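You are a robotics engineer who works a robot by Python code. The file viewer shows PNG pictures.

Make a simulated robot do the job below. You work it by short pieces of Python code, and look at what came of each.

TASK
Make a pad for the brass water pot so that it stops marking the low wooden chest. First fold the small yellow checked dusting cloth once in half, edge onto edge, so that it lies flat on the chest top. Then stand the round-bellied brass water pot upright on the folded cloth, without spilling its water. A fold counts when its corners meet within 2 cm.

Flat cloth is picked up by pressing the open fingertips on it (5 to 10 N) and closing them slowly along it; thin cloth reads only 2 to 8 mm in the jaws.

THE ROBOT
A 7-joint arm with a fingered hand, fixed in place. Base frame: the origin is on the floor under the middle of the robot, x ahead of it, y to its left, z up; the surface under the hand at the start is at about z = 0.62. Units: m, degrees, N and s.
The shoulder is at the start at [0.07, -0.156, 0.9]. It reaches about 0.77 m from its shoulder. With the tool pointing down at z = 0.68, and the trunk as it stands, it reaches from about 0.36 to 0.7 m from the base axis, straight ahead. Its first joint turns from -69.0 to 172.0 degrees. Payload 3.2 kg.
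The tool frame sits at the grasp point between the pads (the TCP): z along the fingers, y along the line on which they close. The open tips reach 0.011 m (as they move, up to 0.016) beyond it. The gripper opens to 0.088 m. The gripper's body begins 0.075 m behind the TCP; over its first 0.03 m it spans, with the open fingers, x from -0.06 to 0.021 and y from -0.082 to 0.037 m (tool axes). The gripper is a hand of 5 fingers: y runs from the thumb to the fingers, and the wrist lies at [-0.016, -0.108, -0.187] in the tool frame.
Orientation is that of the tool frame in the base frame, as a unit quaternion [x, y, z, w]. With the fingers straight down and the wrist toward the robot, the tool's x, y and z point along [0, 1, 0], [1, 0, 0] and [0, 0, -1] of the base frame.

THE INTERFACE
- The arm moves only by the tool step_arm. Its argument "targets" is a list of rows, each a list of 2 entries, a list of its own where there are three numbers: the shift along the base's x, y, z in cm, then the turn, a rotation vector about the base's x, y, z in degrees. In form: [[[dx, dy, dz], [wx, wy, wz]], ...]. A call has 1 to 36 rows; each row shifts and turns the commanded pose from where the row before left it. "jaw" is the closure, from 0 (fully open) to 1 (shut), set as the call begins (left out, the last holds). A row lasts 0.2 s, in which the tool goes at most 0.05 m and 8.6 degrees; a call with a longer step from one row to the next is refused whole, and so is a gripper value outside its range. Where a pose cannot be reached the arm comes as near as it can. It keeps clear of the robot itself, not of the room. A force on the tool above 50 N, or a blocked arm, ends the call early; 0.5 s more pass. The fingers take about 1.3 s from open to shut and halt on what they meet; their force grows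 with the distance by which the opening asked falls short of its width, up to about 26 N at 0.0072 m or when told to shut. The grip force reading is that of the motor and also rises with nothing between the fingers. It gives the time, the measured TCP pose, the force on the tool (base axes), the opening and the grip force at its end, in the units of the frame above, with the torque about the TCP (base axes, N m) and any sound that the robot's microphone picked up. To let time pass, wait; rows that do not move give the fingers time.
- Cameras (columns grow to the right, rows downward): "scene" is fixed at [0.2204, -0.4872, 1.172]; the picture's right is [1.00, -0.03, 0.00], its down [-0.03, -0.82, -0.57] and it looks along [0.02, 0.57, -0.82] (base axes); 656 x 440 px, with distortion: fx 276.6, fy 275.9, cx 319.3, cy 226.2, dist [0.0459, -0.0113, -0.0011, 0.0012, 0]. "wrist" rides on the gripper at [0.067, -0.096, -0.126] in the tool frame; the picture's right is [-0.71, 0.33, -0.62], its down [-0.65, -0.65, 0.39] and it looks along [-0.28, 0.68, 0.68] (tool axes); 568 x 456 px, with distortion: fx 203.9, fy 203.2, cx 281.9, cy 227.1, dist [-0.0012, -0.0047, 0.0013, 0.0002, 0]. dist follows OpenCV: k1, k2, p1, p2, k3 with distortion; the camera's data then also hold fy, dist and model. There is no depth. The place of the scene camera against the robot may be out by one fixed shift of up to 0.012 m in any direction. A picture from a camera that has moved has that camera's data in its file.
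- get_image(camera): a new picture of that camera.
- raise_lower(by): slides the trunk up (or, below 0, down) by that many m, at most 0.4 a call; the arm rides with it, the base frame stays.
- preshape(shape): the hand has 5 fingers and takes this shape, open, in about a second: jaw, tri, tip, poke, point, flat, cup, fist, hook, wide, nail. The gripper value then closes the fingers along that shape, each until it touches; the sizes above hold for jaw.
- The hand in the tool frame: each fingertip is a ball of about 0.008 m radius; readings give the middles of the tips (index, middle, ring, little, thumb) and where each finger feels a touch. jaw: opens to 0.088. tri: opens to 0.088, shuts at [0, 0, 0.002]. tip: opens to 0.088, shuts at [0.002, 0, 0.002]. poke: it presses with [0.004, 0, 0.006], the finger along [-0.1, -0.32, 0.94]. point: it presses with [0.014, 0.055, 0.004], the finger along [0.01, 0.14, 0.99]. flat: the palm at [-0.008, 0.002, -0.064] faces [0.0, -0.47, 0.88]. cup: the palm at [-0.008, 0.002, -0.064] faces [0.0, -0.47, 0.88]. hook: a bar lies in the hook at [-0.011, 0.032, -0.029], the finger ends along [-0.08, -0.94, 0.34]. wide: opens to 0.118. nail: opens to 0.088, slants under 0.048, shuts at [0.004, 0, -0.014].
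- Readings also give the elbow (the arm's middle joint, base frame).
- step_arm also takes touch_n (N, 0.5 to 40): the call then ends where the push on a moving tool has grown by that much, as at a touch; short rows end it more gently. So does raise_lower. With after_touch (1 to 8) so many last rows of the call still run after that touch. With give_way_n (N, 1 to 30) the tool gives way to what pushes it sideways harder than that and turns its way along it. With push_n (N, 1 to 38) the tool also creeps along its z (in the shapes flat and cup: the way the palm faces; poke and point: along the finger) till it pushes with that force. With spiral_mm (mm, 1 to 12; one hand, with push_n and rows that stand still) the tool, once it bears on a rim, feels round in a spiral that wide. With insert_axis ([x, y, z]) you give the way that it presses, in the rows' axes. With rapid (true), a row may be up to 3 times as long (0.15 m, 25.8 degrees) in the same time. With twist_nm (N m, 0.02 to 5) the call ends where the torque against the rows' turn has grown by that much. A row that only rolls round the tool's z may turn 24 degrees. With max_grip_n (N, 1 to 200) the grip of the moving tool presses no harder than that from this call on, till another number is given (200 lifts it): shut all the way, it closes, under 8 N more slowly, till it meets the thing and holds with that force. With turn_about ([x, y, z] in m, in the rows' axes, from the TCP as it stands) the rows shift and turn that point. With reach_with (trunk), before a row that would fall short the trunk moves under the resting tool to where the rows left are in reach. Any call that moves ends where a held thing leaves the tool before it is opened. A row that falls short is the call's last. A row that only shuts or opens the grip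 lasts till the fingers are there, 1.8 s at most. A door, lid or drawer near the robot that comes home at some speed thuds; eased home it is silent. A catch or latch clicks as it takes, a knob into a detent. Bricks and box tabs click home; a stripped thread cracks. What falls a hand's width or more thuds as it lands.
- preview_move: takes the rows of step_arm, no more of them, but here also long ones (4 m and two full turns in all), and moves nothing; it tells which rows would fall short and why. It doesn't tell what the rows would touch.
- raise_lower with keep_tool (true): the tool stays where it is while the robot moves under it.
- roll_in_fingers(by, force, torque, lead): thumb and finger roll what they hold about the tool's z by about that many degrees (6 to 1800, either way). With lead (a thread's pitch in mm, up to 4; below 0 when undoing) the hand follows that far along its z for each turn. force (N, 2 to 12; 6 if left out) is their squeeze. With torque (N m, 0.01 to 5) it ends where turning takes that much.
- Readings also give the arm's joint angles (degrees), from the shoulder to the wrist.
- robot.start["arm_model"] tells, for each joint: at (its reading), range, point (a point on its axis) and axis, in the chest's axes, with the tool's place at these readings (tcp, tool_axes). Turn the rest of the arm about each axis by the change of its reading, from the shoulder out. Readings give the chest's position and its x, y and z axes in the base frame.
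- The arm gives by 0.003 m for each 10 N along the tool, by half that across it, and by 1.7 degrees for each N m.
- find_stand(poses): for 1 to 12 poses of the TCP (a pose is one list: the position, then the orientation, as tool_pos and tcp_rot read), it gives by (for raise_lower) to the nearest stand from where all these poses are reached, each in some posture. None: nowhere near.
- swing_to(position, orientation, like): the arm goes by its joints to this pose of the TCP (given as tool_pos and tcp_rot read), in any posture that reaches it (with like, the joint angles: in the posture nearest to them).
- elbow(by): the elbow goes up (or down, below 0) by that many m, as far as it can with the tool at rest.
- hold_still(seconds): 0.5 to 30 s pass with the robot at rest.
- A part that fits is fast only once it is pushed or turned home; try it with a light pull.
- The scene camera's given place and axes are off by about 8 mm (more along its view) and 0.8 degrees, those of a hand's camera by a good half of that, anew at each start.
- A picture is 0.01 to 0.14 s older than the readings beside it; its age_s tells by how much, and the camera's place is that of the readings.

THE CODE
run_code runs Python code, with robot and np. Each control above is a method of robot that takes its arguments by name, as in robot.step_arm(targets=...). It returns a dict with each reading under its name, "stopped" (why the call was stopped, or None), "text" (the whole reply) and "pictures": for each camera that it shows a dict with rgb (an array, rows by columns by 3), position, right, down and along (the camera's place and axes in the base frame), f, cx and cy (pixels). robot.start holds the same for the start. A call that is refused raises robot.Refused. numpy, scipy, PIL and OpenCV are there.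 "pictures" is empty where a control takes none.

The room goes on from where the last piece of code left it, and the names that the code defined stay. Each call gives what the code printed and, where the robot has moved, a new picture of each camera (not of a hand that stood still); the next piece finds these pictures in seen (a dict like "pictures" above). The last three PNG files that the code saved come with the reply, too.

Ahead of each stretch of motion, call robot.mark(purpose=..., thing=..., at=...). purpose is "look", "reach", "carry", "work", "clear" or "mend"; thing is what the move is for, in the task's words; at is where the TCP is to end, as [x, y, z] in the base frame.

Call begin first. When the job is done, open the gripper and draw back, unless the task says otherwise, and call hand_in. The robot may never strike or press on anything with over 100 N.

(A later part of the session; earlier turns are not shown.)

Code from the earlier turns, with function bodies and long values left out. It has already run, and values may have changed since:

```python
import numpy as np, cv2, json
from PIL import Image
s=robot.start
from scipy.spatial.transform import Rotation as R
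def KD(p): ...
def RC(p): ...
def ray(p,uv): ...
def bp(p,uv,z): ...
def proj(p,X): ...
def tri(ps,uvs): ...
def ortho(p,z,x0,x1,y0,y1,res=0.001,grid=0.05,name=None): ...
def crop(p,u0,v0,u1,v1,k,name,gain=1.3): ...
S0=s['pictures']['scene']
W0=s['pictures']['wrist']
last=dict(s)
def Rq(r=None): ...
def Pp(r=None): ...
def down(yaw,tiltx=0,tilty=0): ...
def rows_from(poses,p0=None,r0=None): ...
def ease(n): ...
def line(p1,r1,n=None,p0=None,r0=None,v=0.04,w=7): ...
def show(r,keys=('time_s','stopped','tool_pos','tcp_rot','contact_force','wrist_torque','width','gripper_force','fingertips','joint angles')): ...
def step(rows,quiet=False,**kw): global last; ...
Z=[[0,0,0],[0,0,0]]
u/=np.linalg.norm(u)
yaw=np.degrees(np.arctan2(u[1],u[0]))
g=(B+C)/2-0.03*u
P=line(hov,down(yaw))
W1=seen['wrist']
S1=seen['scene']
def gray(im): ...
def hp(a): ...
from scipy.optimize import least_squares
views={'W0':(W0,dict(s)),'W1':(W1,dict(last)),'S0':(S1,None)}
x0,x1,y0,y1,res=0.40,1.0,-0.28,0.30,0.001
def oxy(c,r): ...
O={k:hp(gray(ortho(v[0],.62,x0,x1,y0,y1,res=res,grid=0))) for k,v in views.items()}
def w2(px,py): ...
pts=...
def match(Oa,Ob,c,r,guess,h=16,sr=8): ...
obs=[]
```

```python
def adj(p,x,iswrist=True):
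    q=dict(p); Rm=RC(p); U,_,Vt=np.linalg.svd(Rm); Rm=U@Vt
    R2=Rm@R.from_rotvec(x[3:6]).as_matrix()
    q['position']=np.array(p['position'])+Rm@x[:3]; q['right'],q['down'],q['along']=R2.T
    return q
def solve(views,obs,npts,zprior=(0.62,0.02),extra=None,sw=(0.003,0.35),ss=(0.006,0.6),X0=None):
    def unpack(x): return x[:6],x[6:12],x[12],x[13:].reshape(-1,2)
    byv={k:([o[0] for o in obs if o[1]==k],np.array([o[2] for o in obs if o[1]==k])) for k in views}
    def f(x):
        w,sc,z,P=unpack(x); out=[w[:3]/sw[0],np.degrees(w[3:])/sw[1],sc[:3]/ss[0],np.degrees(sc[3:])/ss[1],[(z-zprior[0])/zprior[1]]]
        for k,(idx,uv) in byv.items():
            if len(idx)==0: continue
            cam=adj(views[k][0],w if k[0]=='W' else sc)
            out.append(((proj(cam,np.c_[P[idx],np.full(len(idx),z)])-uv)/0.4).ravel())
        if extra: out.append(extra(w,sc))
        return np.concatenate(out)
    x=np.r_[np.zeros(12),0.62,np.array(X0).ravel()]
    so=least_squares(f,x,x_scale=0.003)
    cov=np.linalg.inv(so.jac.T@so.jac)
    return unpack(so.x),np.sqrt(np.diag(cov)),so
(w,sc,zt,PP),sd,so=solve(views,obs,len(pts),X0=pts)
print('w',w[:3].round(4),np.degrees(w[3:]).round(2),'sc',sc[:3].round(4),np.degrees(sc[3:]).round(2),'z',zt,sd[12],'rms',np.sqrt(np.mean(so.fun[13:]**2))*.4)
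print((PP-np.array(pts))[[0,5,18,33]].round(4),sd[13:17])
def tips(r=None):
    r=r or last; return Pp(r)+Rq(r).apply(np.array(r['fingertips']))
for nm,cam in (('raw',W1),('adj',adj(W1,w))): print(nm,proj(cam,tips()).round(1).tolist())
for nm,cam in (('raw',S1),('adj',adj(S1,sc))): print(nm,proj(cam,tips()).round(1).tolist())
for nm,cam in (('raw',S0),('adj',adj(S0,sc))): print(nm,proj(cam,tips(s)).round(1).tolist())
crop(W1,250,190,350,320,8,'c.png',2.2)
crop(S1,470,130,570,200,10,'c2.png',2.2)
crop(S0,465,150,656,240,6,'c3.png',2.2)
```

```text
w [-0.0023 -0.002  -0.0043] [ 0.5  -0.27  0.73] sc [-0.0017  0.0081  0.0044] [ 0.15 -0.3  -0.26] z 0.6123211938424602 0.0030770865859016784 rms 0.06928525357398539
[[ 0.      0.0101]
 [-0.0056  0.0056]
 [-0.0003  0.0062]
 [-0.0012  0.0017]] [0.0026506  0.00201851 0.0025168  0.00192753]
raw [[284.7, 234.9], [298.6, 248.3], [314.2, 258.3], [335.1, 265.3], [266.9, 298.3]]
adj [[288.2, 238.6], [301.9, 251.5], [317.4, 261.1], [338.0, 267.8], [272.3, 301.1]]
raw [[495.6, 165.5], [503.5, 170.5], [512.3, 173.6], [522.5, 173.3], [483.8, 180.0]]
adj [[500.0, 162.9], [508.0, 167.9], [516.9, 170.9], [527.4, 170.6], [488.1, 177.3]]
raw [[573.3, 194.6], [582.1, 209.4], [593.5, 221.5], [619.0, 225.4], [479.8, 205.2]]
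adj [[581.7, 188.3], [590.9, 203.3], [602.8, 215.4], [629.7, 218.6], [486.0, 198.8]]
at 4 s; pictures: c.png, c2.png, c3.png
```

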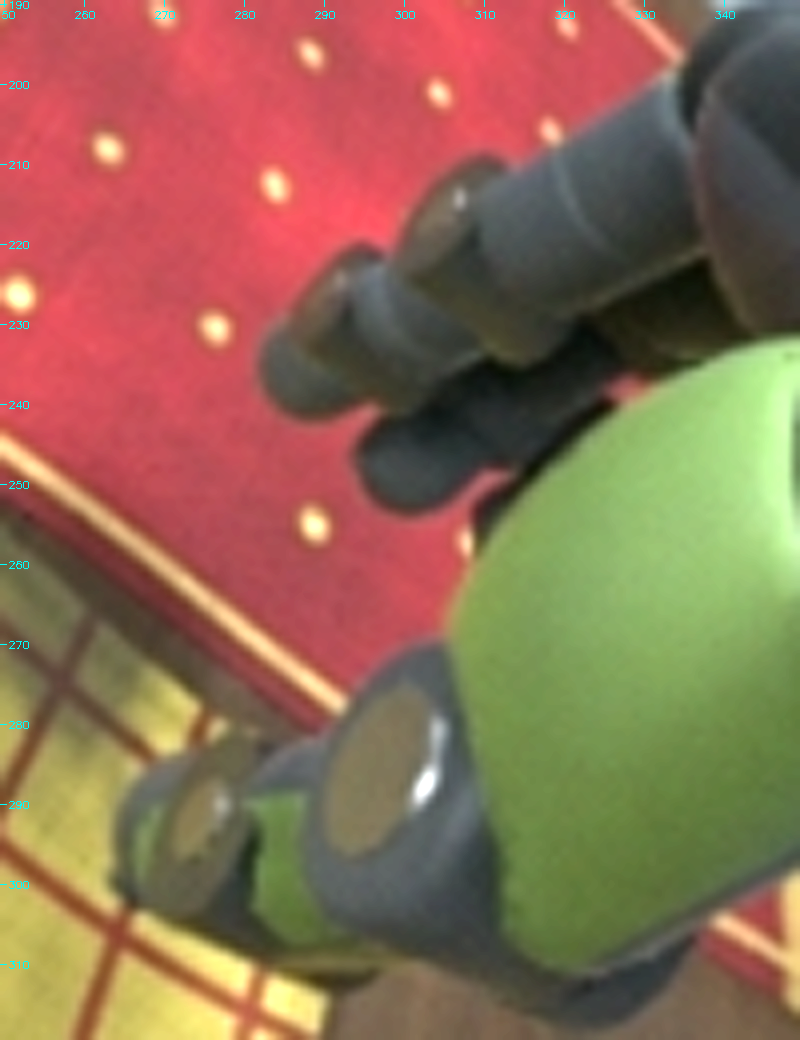

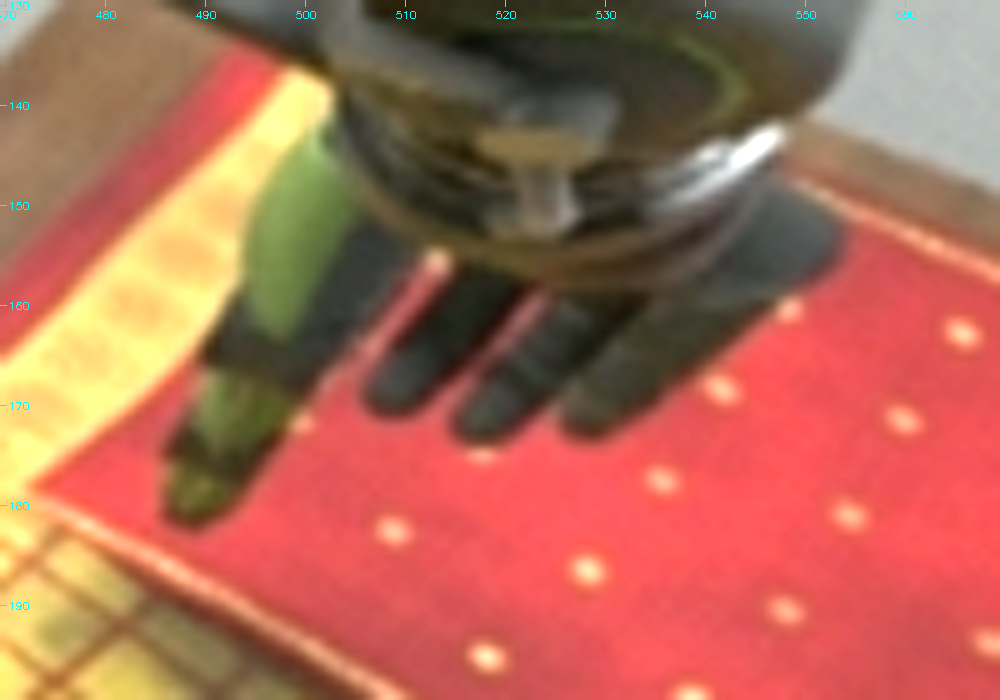

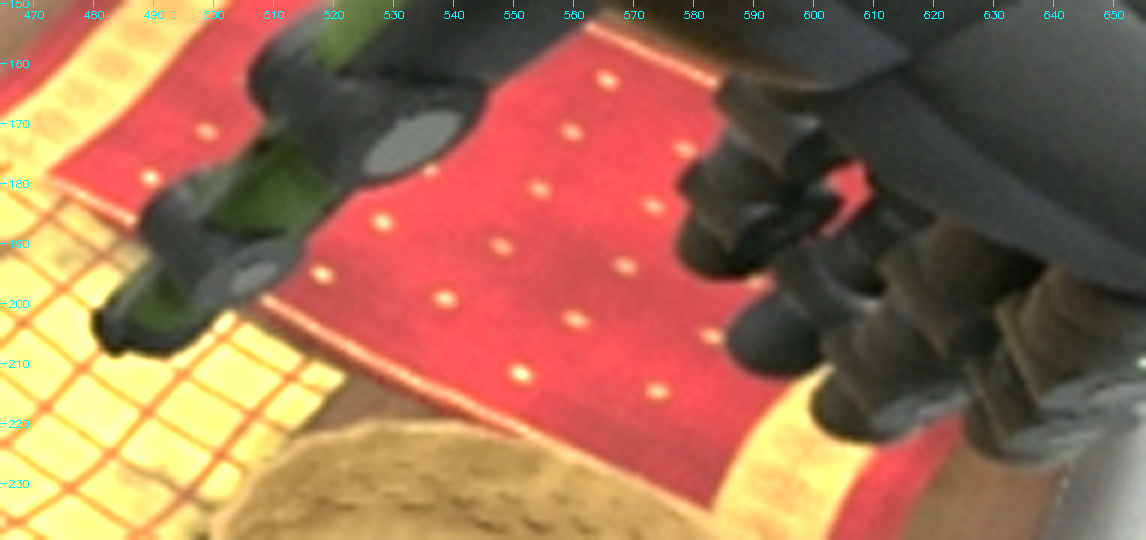

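```python
T1=tips();T0=tips(s)
def extra(w,sc):
    a=(proj(adj(W1,w),T1[[0,1]])-np.array([(288.5,235.3),(300.8,246.8)]))/1.5
    b=(proj(adj(S1,sc),T1[[1,2,3,4]])-np.array([(508.6,168.3),(517.6,170.7),(528.3,170.3),(488.5,179)]))/1.0
    c=(proj(adj(S0,sc),T0[[0,1,2,3]])-np.array([(584,189.5),(592.5,205.5),(606.5,216),(632.5,219)]))/2.0
    return np.r_[a.ravel(),b.ravel(),c.ravel()]
(w,sc,zt,PP),sd,so=solve(views,obs,len(pts),X0=pts,extra=extra)
print('w',w[:3].round(4),np.degrees(w[3:]).round(2),'sc',sc[:3].round(4),np.degrees(sc[3:]).round(2),'z',zt,sd[12],'rms',np.sqrt(np.mean(so.fun[13:-20]**2))*.4, so.fun[-20:].round(1))
def Wc(p=None): return adj(p or seen['wrist'],w)
def Sc(p=None): return adj(p or seen['scene'],sc)
ortho(Wc(W1),zt,0.40,0.80,-0.28,0.12,res=0.0004,name='o1.png')
ortho(Wc(W0),zt,0.40,0.80,-0.28,0.12,res=0.0004,name='o2.png')
ortho(Sc(S1),zt,0.40,0.80,-0.28,0.12,res=0.0004,name='o3.png')
```

```text
w [-0.0031 -0.0008 -0.0078] [ 0.25 -0.06  0.86] sc [-0.0052  0.0055  0.0047] [ 0.07 -0.17  0.01] z 0.6152354907091864 0.0017247998553231998 rms 0.07040097766766752 [-0.3  0.6  0.5  1.4 -0.1 -0.5 -0.1  0.1 -0.4  0.2  0.2 -1.7  0.  -0.2
  0.4 -0.7 -0.6  0.1  0.1  0.3]
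at 4 s; pictures: o1.png, o2.png, o3.png
```

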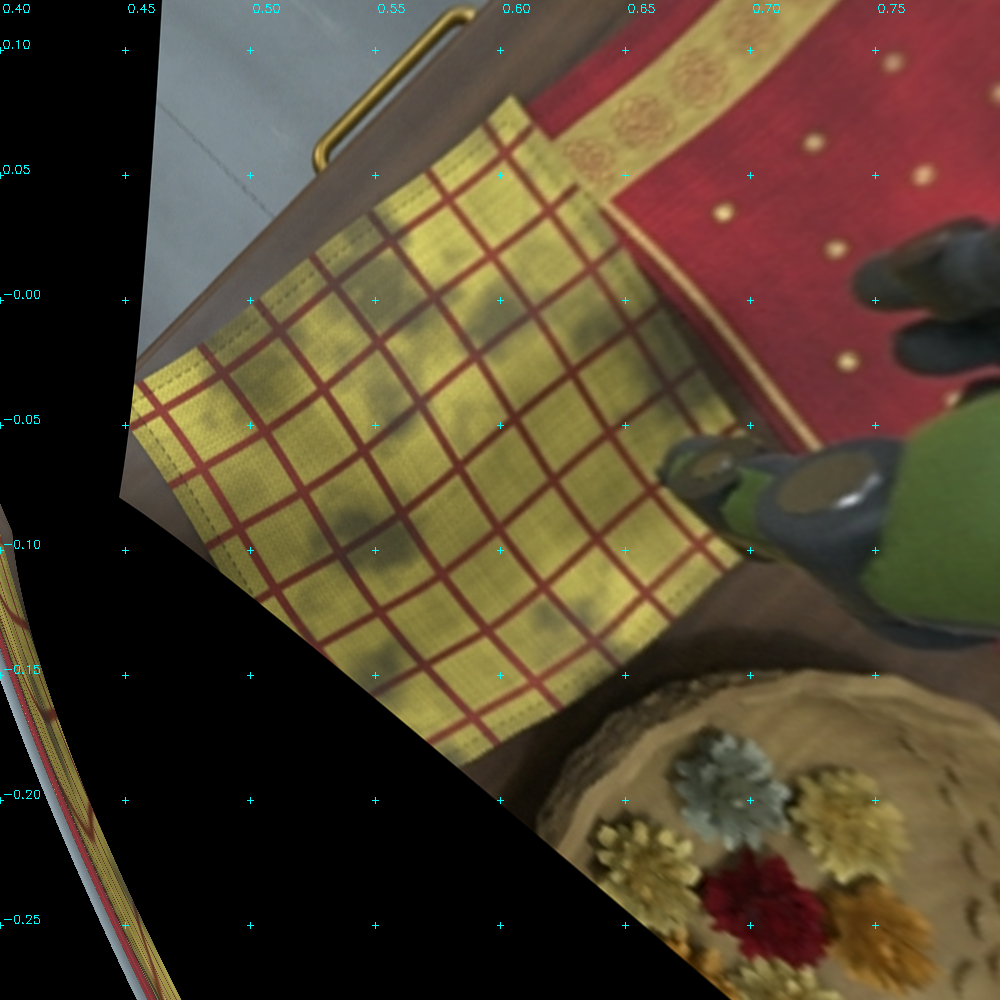

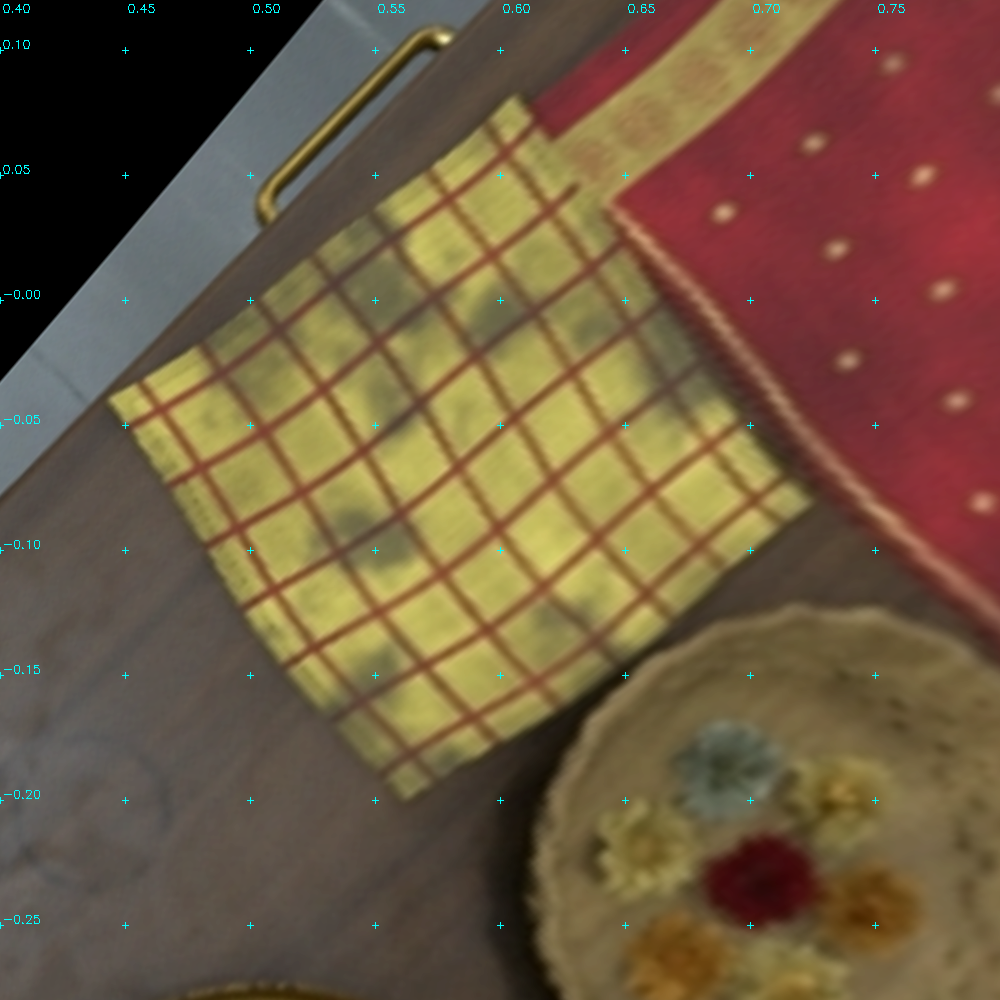

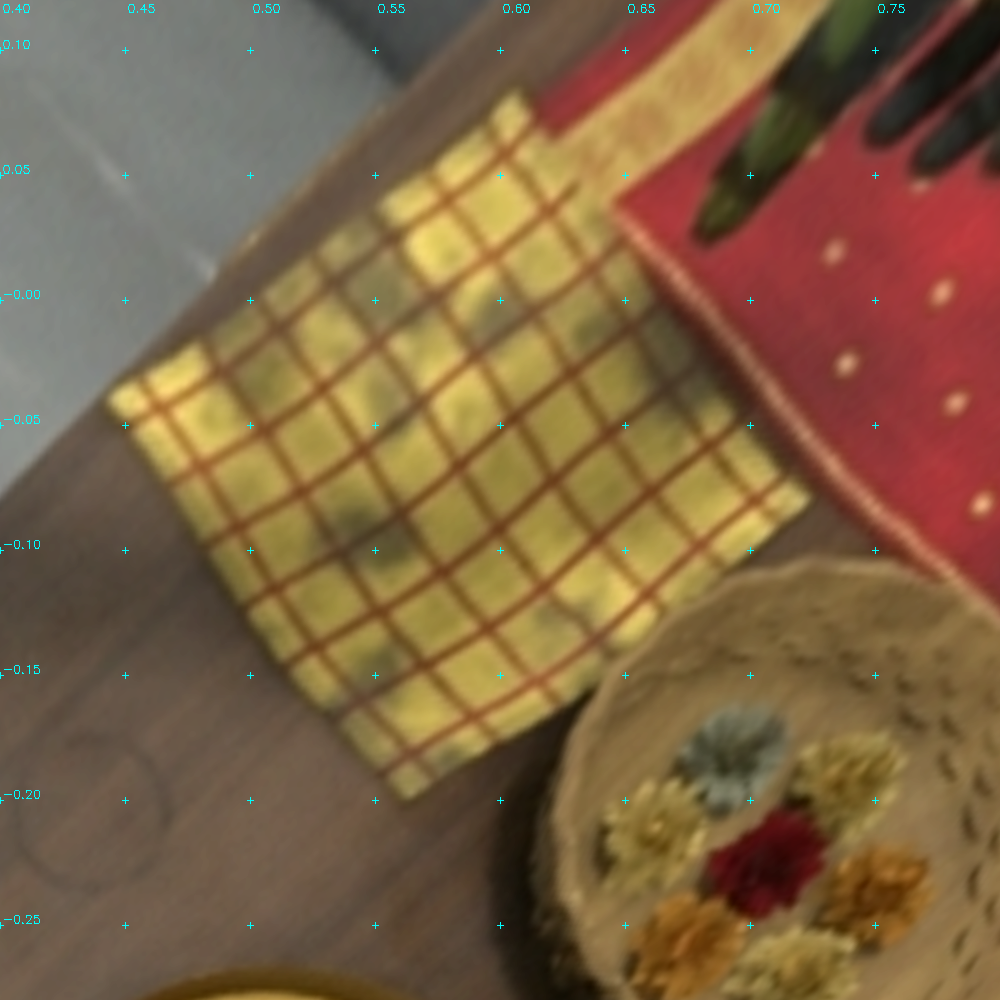

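```python
A=np.array([0.443,-0.040]);B=np.array([0.605,0.082]);C=np.array([0.725,-0.080]);D=np.array([0.562,-0.201])
mBC=np.array([0.663,-0.002]);mAD=np.array([0.498,-0.123])
g=mBC-0.031*u
robot.mark(purpose='reach',thing='yellow checked dusting cloth',at=[float(g[0]),float(g[1]),0.627])
P=line(np.r_[g,0.642],down(yaw),n=6)
r=step(rows_from(P),jaw=0.6,quiet=True)
print(r['tool_pos'],r['fingertips'],r['contact_force'])
r=step([[[0,0,-0.3],[0,0,0]]]*8,touch_n=3)
print(tips().round(4))
Wt=robot.get_image(camera='wrist')
print(Wt.keys())
```

```text
[0.6365, -0.0192, 0.6421] [[0.008, 0.0254, 0.0033], [-0.0101, 0.0249, 0.0025], [-0.0291, 0.026, -0.0003], [-0.0448, 0.0258, -0.0115], [-0.0003, -0.0264, 0.0025]] [0.1, 0.8, -1.1]
stopped: stopped in row 6: the force on the tool changed by as much as was asked; the commanded pose now lies on the row's line, as far along as the tool got
time_s: 7.7
tool_pos: [0.637, -0.0206, 0.6317]
tcp_rot: [0.448, 0.894, -0.001, 0.0]
contact_force: [0.6, 0.6, 0.6]
wrist_torque: [-0.03, -0.01, 0.03]
width: 0.0347
gripper_force: 0.0
shape: jaw
fingertips: [[0.008, 0.0254, 0.0033], [-0.0101, 0.0249, 0.0025], [-0.0291, 0.026, -0.0003], [-0.0448, 0.0258, -0.0115], [-0.0003, -0.0264, 0.0025]]
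joint angles: [115.9, -9.9, -2.4, 63.2, 53.2, -28.2, -69.7]
elbow: [0.3045, -0.114, 0.982]
joints allow a turn about the tool's z of: [20.0, -30.0]
trunk travel left (down, up): [-0.525, 0.315]
chest position: [0.0014, -0.0005, 0.8991]
chest axes: [[1.0, 0.0, -0.0011], [0.0, 1.0, 0.0006], [0.0011, -0.0006, 1.0]]
stopped in row 6: the force on the tool changed by as much as was asked; the commanded pose now lies on the row's line, as far along as the tool got
[[ 0.6526  0.001   0.6283]
 [ 0.663  -0.0138  0.6292]
 [ 0.6752 -0.0283  0.632 ]
 [ 0.6845 -0.041   0.6432]
 [ 0.616  -0.0366  0.6292]]
dict_keys(['stopped', 'text', 'taken', 'pictures'])
at 8 s; pictures: scene, wrist
```

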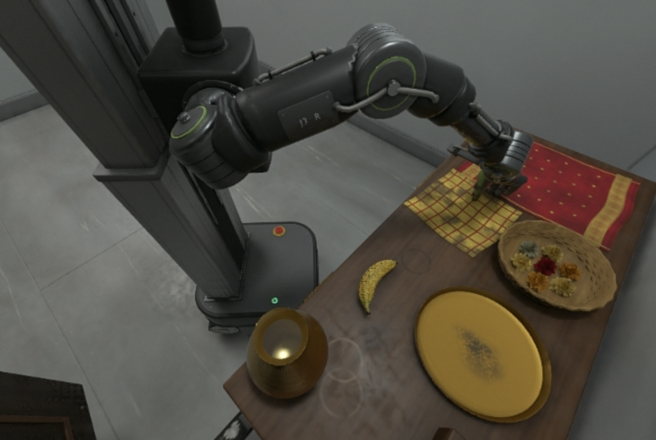

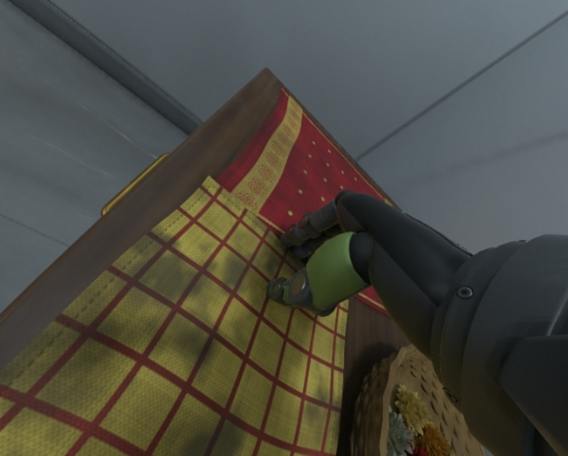

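```python
W2=seen['wrist'];S2=seen['scene'];L2=dict(last)
crop(W2,230,200,360,330,8,'c.png',2.0)
crop(S2,455,160,535,225,12,'c2.png',1.8)
im=ortho(Wc(W2),zt,0.55,0.75,-0.12,0.08,res=0.0002)
for t in tips(): cv2.circle(im,(int((t[0]-0.55)/0.0002),int((0.08-t[1])/0.0002)),5,(255,255,255),2)
Image.fromarray(im).save('o1.png')
```

```text
at 8 s; pictures: c.png, c2.png, o1.png
```

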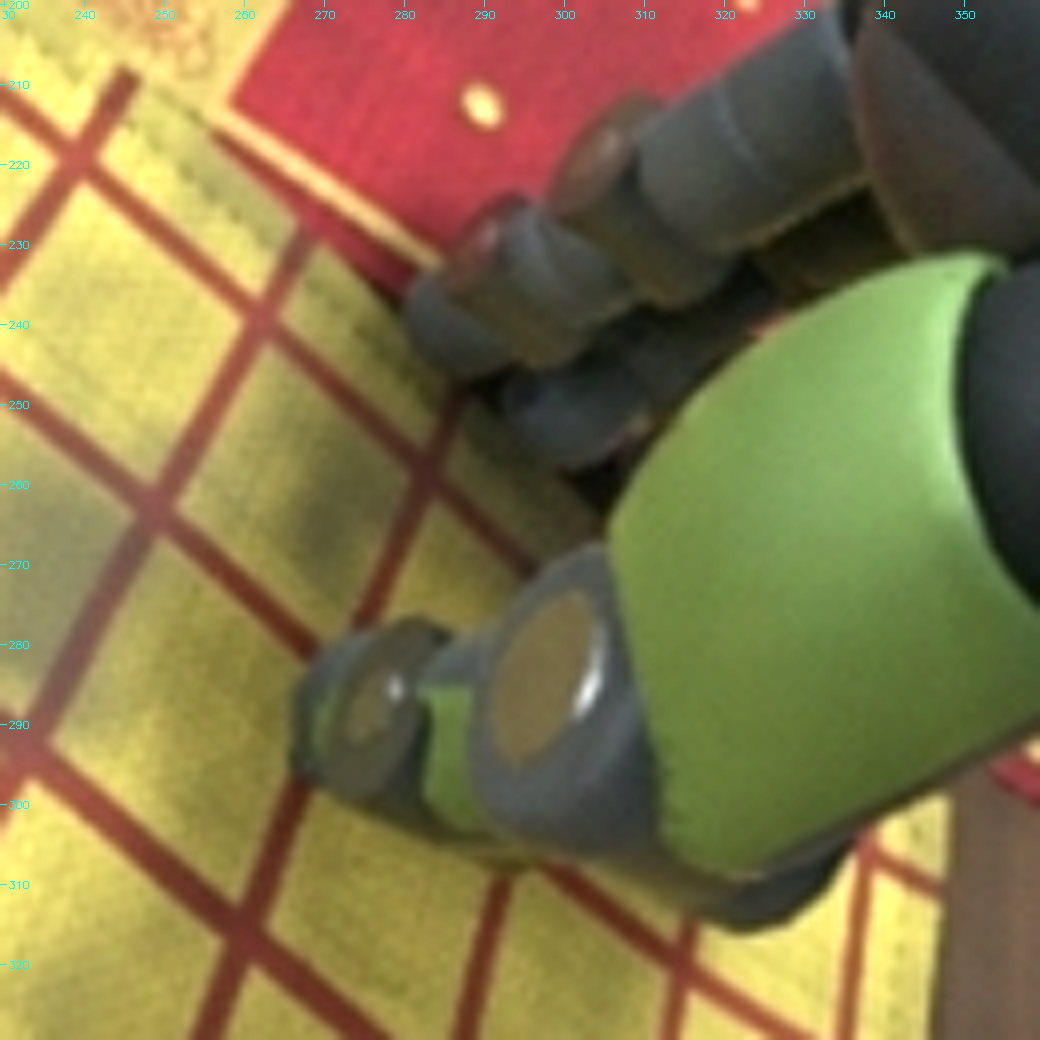

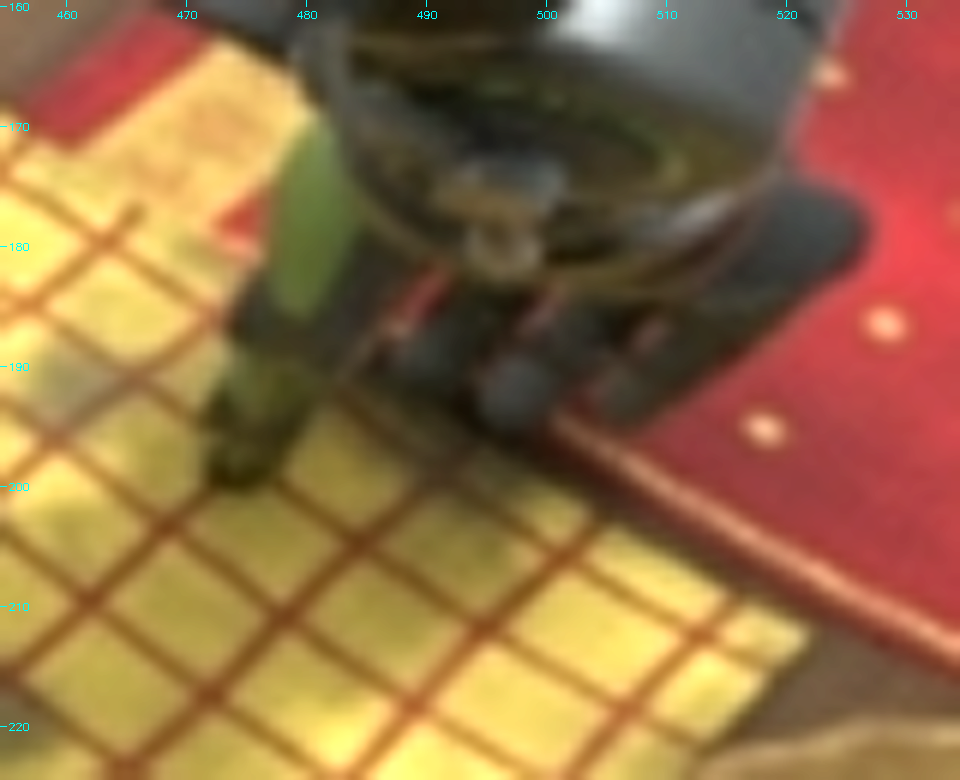

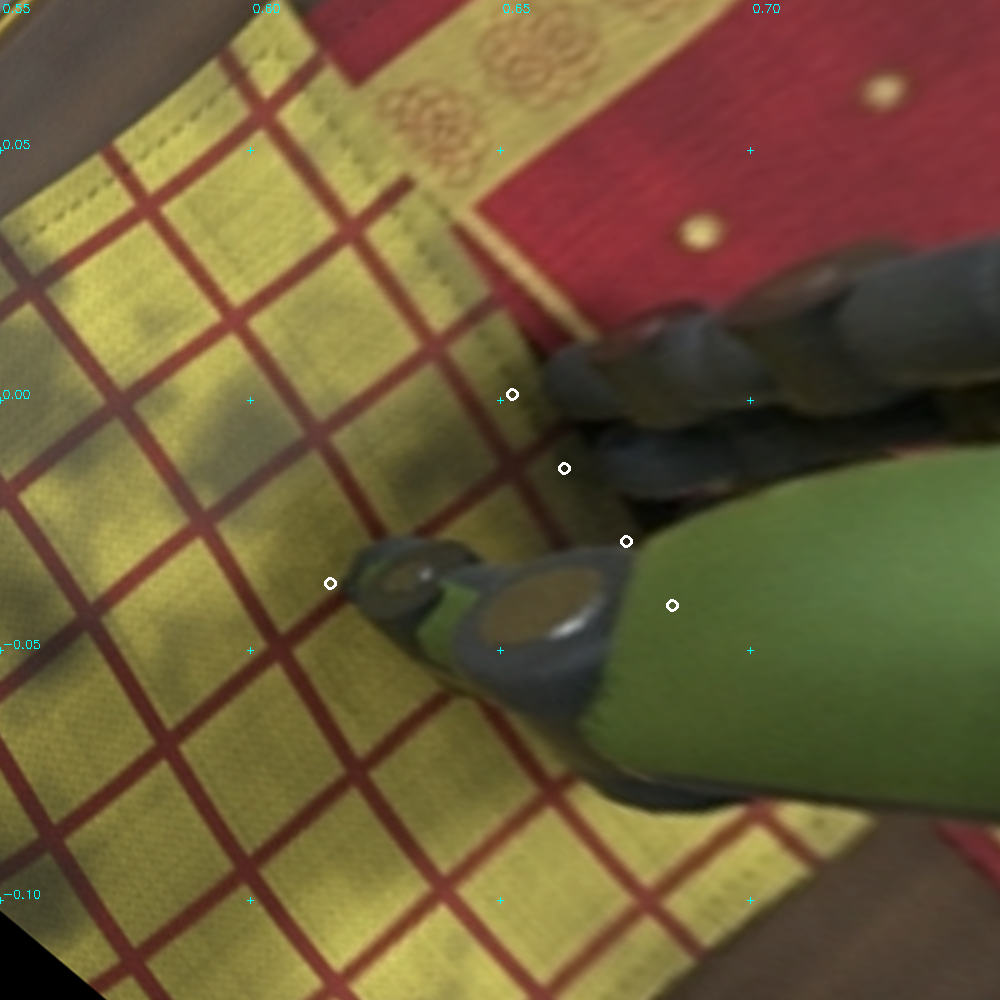

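```python
robot.mark(purpose='work',thing='yellow checked dusting cloth',at=[float(g[0]),float(g[1]),0.627])
r=step([Z]*5,push_n=7)
print(tips().round(4))
W3=robot.get_image(camera='wrist')['pictures']['wrist']
crop(W3,230,200,360,330,8,'c.png',2.0)
```

```text
stopped: None
time_s: 8.9
tool_pos: [0.6369, -0.0207, 0.6312]
tcp_rot: [0.449, 0.894, -0.001, 0.001]
contact_force: [-1.3, 0.4, 8.4]
mean force: [-0.06, -0.11, 5.66]
wrist_torque: [-0.13, 0.2, 0.05]
width: 0.0355
gripper_force: 0.1
shape: jaw
fingertips: [[0.008, 0.0254, 0.0033], [-0.0101, 0.0249, 0.0025], [-0.0291, 0.026, -0.0003], [-0.0448, 0.0258, -0.0115], [-0.0003, -0.0264, 0.0025]]
touch: [-, -, -, -, [0.0039, -0.0297, 0.0116]]
joint angles: [115.6, -10.0, -2.6, 62.8, 53.0, -28.2, -69.4]
elbow: [0.3027, -0.1116, 0.9774]
joints allow a turn about the tool's z of: [20.0, -30.0]
trunk travel left (down, up): [-0.525, 0.315]
chest position: [0.0002, -0.0002, 0.8987]
chest axes: [[1.0, 0.0, 0.0001], [0.0, 1.0, 0.0006], [-0.0001, -0.0006, 1.0]]
[[ 0.6525  0.0009  0.6279]
 [ 0.6629 -0.0139  0.6287]
 [ 0.6751 -0.0285  0.6316]
 [ 0.6843 -0.0412  0.6428]
 [ 0.6159 -0.0367  0.6287]]
at 9 s; pictures: scene, wrist, c.png
```

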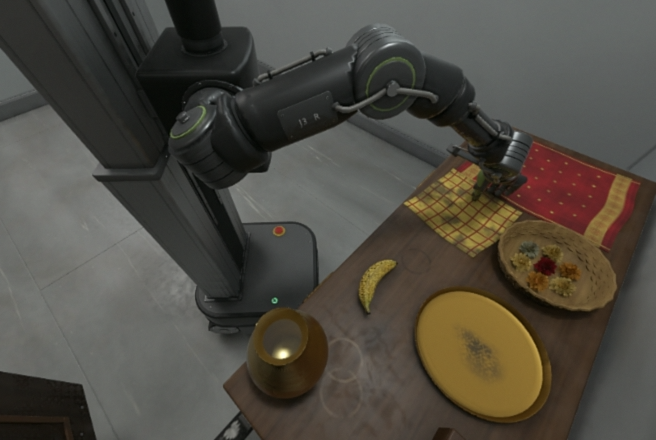

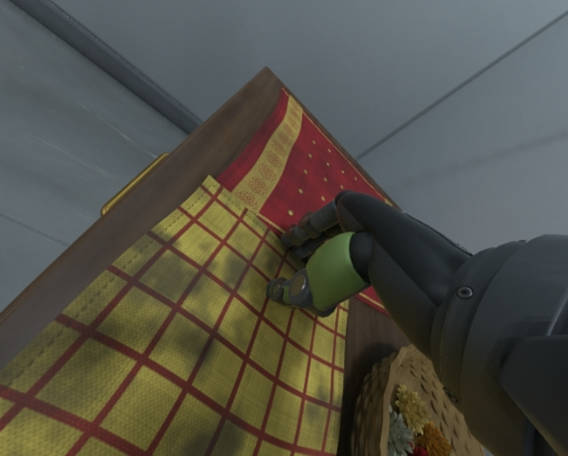

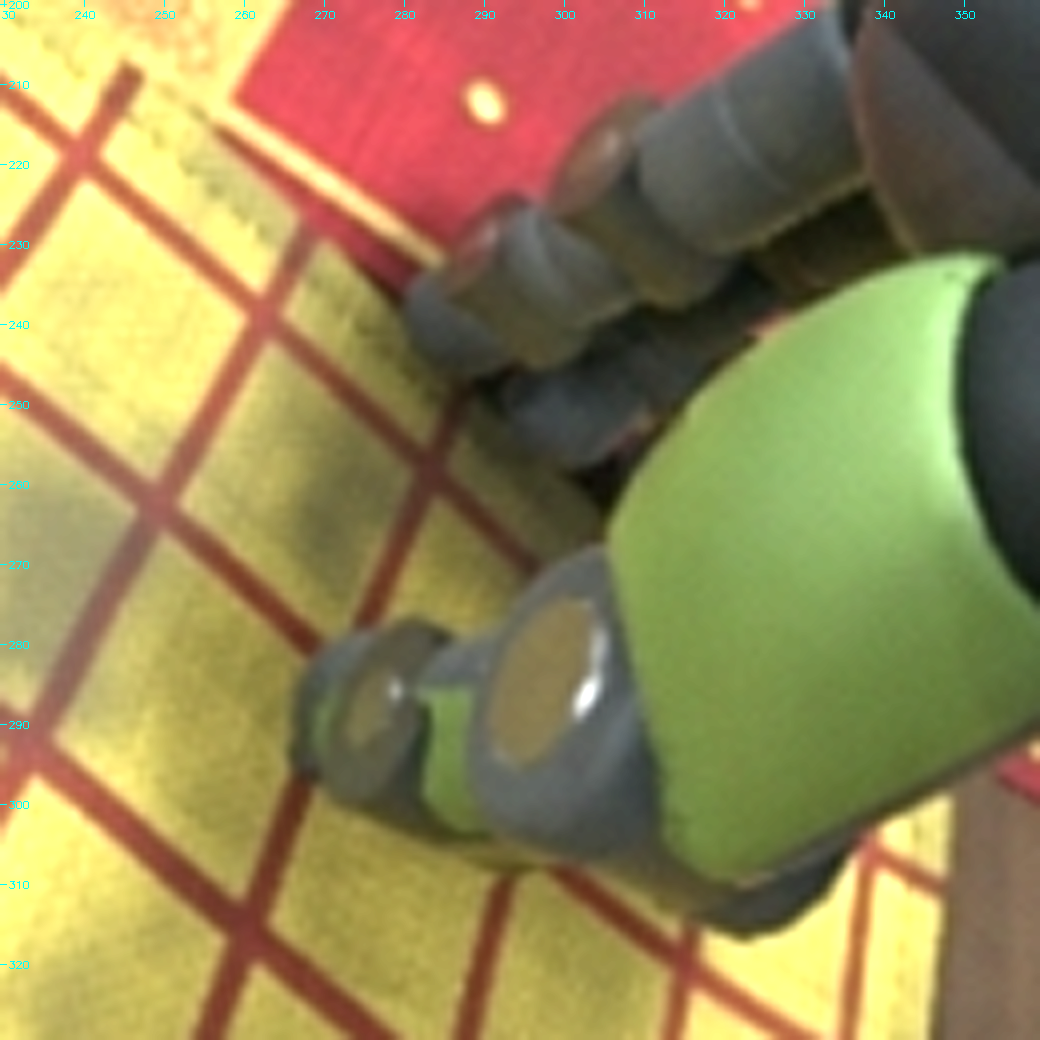

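```python
def addview(name,p,ref='W1',sr=8,thr=0.8,idx=None):
    global obs
    views[name]=(p,dict(last))
    ca=adj(views[ref][0],w); cb=adj(p,w if name[0]=='W' else sc)
    Oa=hp(gray(ortho(ca,zt,x0,x1,y0,y1,res=res,grid=0)));Ob=hp(gray(ortho(cb,zt,x0,x1,y0,y1,res=res,grid=0)))
    obs=[o for o in obs if o[1]!=name]; sh=[]
    for i,(x,y) in enumerate(PP):
        if idx is not None and i not in idx: continue
        c=int(round((x-x0)/res));r_=int(round((y1-y)/res))
        m=match(Oa,Ob,c,r_,(0,0),h=12,sr=sr)
        if m and m[2]>thr:
            dx,dy=(m[0]-c)*res,-(m[1]-r_)*res
            uv=proj(cb,[x+dx,y+dy,zt])[0]
            obs.append((i,name,uv)); sh.append((i,round(float(dx)*1000,1),round(float(dy)*1000,1)))
    print(sh)
addview('W3',W3,thr=0.9)
for zp in ((0.62,0.02),(0.6192,0.0007)):
    (w_,sc_,zt_,PP_),sd,so=solve(views,obs,len(pts),X0=PP,extra=extra,zprior=zp)
    print('w',w_[:3].round(4),np.degrees(w_[3:]).round(2),'sc',sc_[:3].round(4),np.degrees(sc_[3:]).round(2),'z',zt_,sd[12],'rms',np.sqrt(np.mean(so.fun[13:-20]**2))*.4,so.cost, so.fun[-20:].round(1))
    print(PP_[[0,5,18,33]].round(4))
w,sc,zt,PP=w_,sc_,zt_,PP_
im=ortho(Wc(W3),zt,0.55,0.75,-0.12,0.08,res=0.0002)
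for t in tips(): cv2.circle(im,(int((t[0]-0.55)/0.0002),int((0.08-t[1])/0.0002)),5,(255,255,255),2)
Image.fromarray(im).save('o1.png')
```

```text
[(0, 1.4, -1.6), (1, 0.9, -1.7), (2, 0.8, -1.6), (3, 0.6, -1.6), (4, 0.6, -1.8), (6, 1.4, -2.0), (7, 0.9, -1.9), (8, 0.9, -1.8), (9, 0.6, -1.9), (10, 0.5, -1.8), (12, 1.1, -2.2), (13, 0.6, -2.2), (14, 0.6, -1.9), (15, 0.5, -2.0), (16, 0.4, -1.8), (19, 0.6, -1.9), (20, 0.4, -2.0), (21, 0.5, -1.7), (24, 0.6, -2.1), (25, 0.5, -2.0), (28, 0.4, -2.1), (29, 0.4, -2.0), (32, 0.6, -2.1), (34, 1.5, -1.5), (35, 2.1, -1.1), (37, 2.2, -1.4), (38, 2.5, -0.9), (39, 1.6, -1.7)]
w [-0.0054 -0.0025 -0.0193] [-0.63  0.41  0.94] sc [-0.007   0.0031 -0.0007] [ 0.52 -0.61  0.82] z 0.6252474314922878 0.001131703526021949 rms 0.177184609502553 65.07488851689801 [-0.1 -0.7  0.2 -0.4  1.3  0.4  1.3  0.9  1.   0.9  1.7 -0.5  0.3  0.4
  0.8 -0.2 -0.1  0.5  0.3  0.6]
[[ 0.5924  0.0532]
 [ 0.4807 -0.0321]
 [ 0.6177 -0.0332]
 [ 0.6026 -0.1552]]
w [-0.0072 -0.0016 -0.0158] [-0.51  0.36  0.87] sc [-0.0066  0.0023 -0.0009] [ 0.27 -0.67  0.78] z 0.6208853021926756 0.0005949008725656222 rms 0.20742792103440563 75.45324853025085 [ 1.3 -0.9  1.7 -0.5  1.6 -0.4  1.6  0.1  1.4  0.   2.  -1.3  0.3  0.2
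  0.8 -0.4 -0.1  0.3  0.2  0.5]
[[ 0.5937  0.0543]
 [ 0.4819 -0.0315]
 [ 0.6193 -0.0322]
 [ 0.6044 -0.1545]]
at 9 s; pictures: o1.png
```

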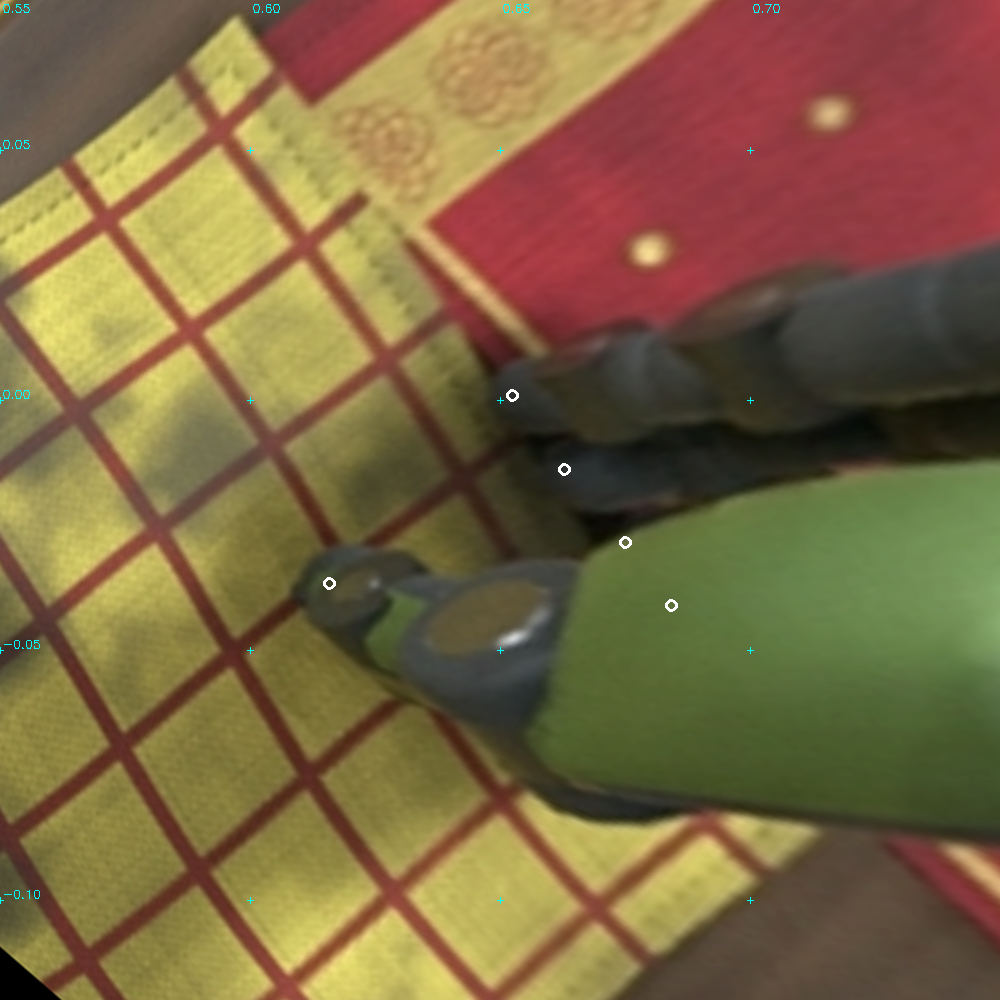

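```python
u3=np.r_[u,0]; ax=np.cross([0,0,1],u3)
def tl(d): return [[0,0,0],[float(x) for x in ax*d]]
r=step([Z,tl(1),tl(1),Z,Z],jaw=0.66,push_n=7,turn_about=[float(x) for x in (-0.027*u3+[0,0,-0.011])])
print(tips().round(4))
W4=robot.get_image(camera='wrist')['pictures']['wrist']
crop(W4,230,200,360,330,8,'c.png',2.0)
```

```text
stopped: stopped in row 3: the held thing left the tool; the commanded pose is now the measured one
time_s: 10.2
tool_pos: [0.6396, -0.0201, 0.6335]
tcp_rot: [0.448, 0.894, 0.0, 0.002]
contact_force: [1.0, -0.8, 3.7]
wrist_torque: [-0.02, 0.02, -0.03]
width: 0.0273
gripper_force: 0.0
shape: jaw
fingertips: [[0.0074, 0.0203, 0.003], [-0.0097, 0.0239, 0.0039], [-0.0284, 0.0231, 0.0002], [-0.0445, 0.0239, -0.012], [-0.0003, -0.0228, 0.0022]]
touch: [-, [-0.0141, 0.0225, 0.0121], -, -, -]
joint angles: [115.4, -10.2, -2.6, 62.2, 52.8, -28.2, -69.0]
elbow: [0.3044, -0.1148, 0.979]
joints allow a turn about the tool's z of: [20.0, -30.0]
trunk travel left (down, up): [-0.525, 0.315]
chest position: [0.0017, -0.001, 0.8982]
chest axes: [[1.0, 0.0, -0.0007], [0.0, 1.0, 0.0006], [0.0007, -0.0006, 1.0]]
stopped in row 3: the held thing left the tool; the commanded pose is now the measured one
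[[ 0.6514 -0.002   0.6305]
 [ 0.6646 -0.0136  0.6297]
 [ 0.6751 -0.029   0.6334]
 [ 0.6853 -0.0414  0.6457]
 [ 0.6215 -0.034   0.6313]]
at 10 s; pictures: scene, wrist, c.png
```

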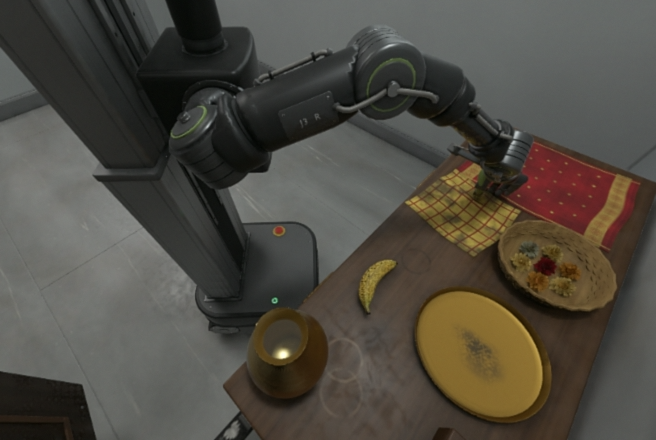

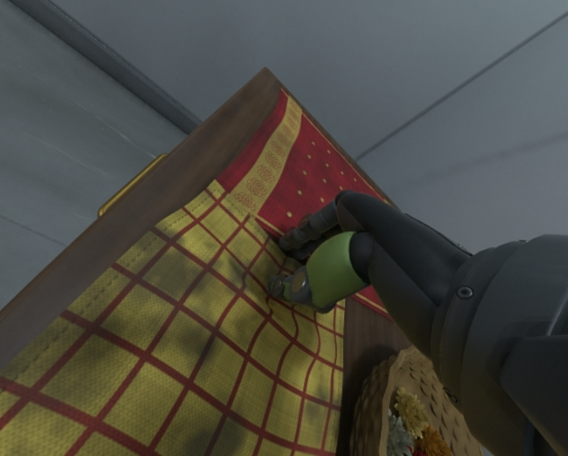

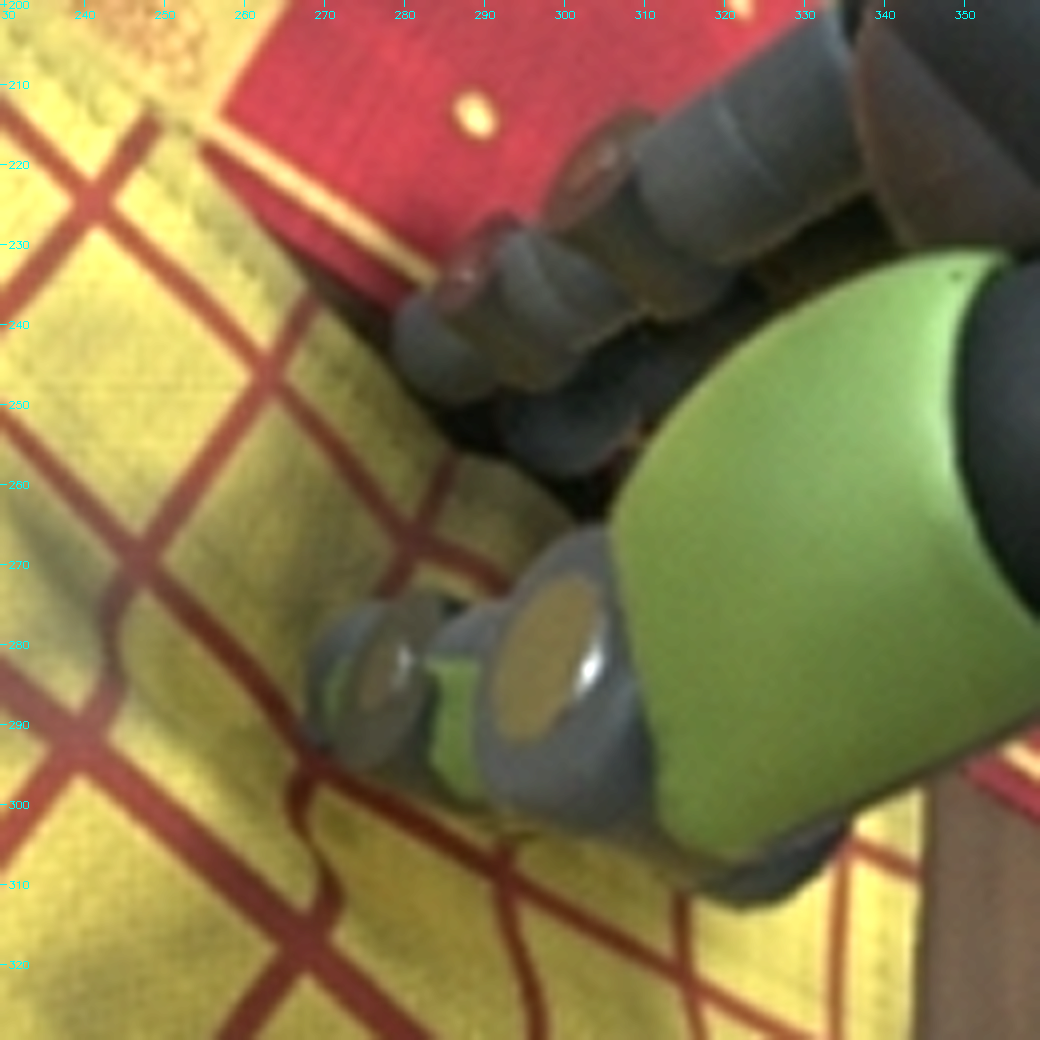

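```python
def solve2(views,obs,X0,zprior=(0.6195,0.001),extra=None):
    names=[k for k in views if k[0]=='W']
    def unpack(x): return x[:6],x[6:12],x[12],x[13:13+6*len(names)].reshape(-1,6),x[13+6*len(names):].reshape(-1,2)
    byv={k:([o[0] for o in obs if o[1]==k],np.array([o[2] for o in obs if o[1]==k])) for k in views}
    def f(x):
        w,sc,z,E,P=unpack(x); out=[w[:3]/0.003,np.degrees(w[3:])/0.35,sc[:3]/0.006,np.degrees(sc[3:])/0.6,[(z-zprior[0])/zprior[1]],(E[:,:3]/0.001).ravel(),(np.degrees(E[:,3:])/0.2).ravel()]
        for k,(idx,uv) in byv.items():
            if len(idx)==0: continue
            cam=adj(views[k][0],w+E[names.index(k)] if k[0]=='W' else sc)
            out.append(((proj(cam,np.c_[P[idx],np.full(len(idx),z)])-uv)/0.4).ravel())
        if extra: out.append(extra(w,sc))
        return np.concatenate(out)
    x=np.r_[np.zeros(12),0.62,np.zeros(6*len(names)),np.array(X0).ravel()]
    so=least_squares(f,x,x_scale=0.003)
    return unpack(so.x),so
(w,sc,zt,E,PP),so=solve2(views,obs,PP,extra=extra)
print('w',w[:3].round(4),np.degrees(w[3:]).round(2),'sc',sc[:3].round(4),np.degrees(sc[3:]).round(2),'z',zt,so.cost,so.fun[-20:].round(1))
print(E[:,:3].round(4),np.degrees(E[:,3:]).round(2)); print(PP[[0,5,18,33]].round(4))
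im=ortho(Wc(W4),zt,0.53,0.75,-0.14,0.08,res=0.00022)
for t in tips(): cv2.circle(im,(int((t[0]-0.53)/0.00022),int((0.08-t[1])/0.00022)),5,(255,255,255),2)
Image.fromarray(im).save('o1.png')
crop(seen['scene'],440,160,535,235,11,'c2.png',1.6)
crop(W4,170,160,370,400,4,'c.png',1.7)
```

```text
w [-0.003  -0.0015 -0.0093] [-0.06 -0.02  0.57] sc [-0.0035  0.0053  0.0057] [ 0.13 -0.24  0.04] z 0.6188090262132868 18.292002874314026 [-0.5  0.3  0.2  1.1 -0.1 -0.3 -0.1  0.3 -0.3  0.4  0.1 -1.5 -0.1 -0.1
  0.3 -0.6 -0.6  0.3  0.1  0.5]
[[ 0.0001 -0.0009  0.0003]
 [ 0.0001  0.0004 -0.0005]
 [-0.0003 -0.0006 -0.0008]] [[ 0.16  0.06  0.12]
 [-0.03  0.04  0.08]
 [-0.02 -0.08 -0.02]]
[[ 0.5998  0.0559]
 [ 0.4884 -0.0318]
 [ 0.6262 -0.031 ]
 [ 0.6122 -0.1537]]
at 10 s; pictures: o1.png, c2.png, c.png
```

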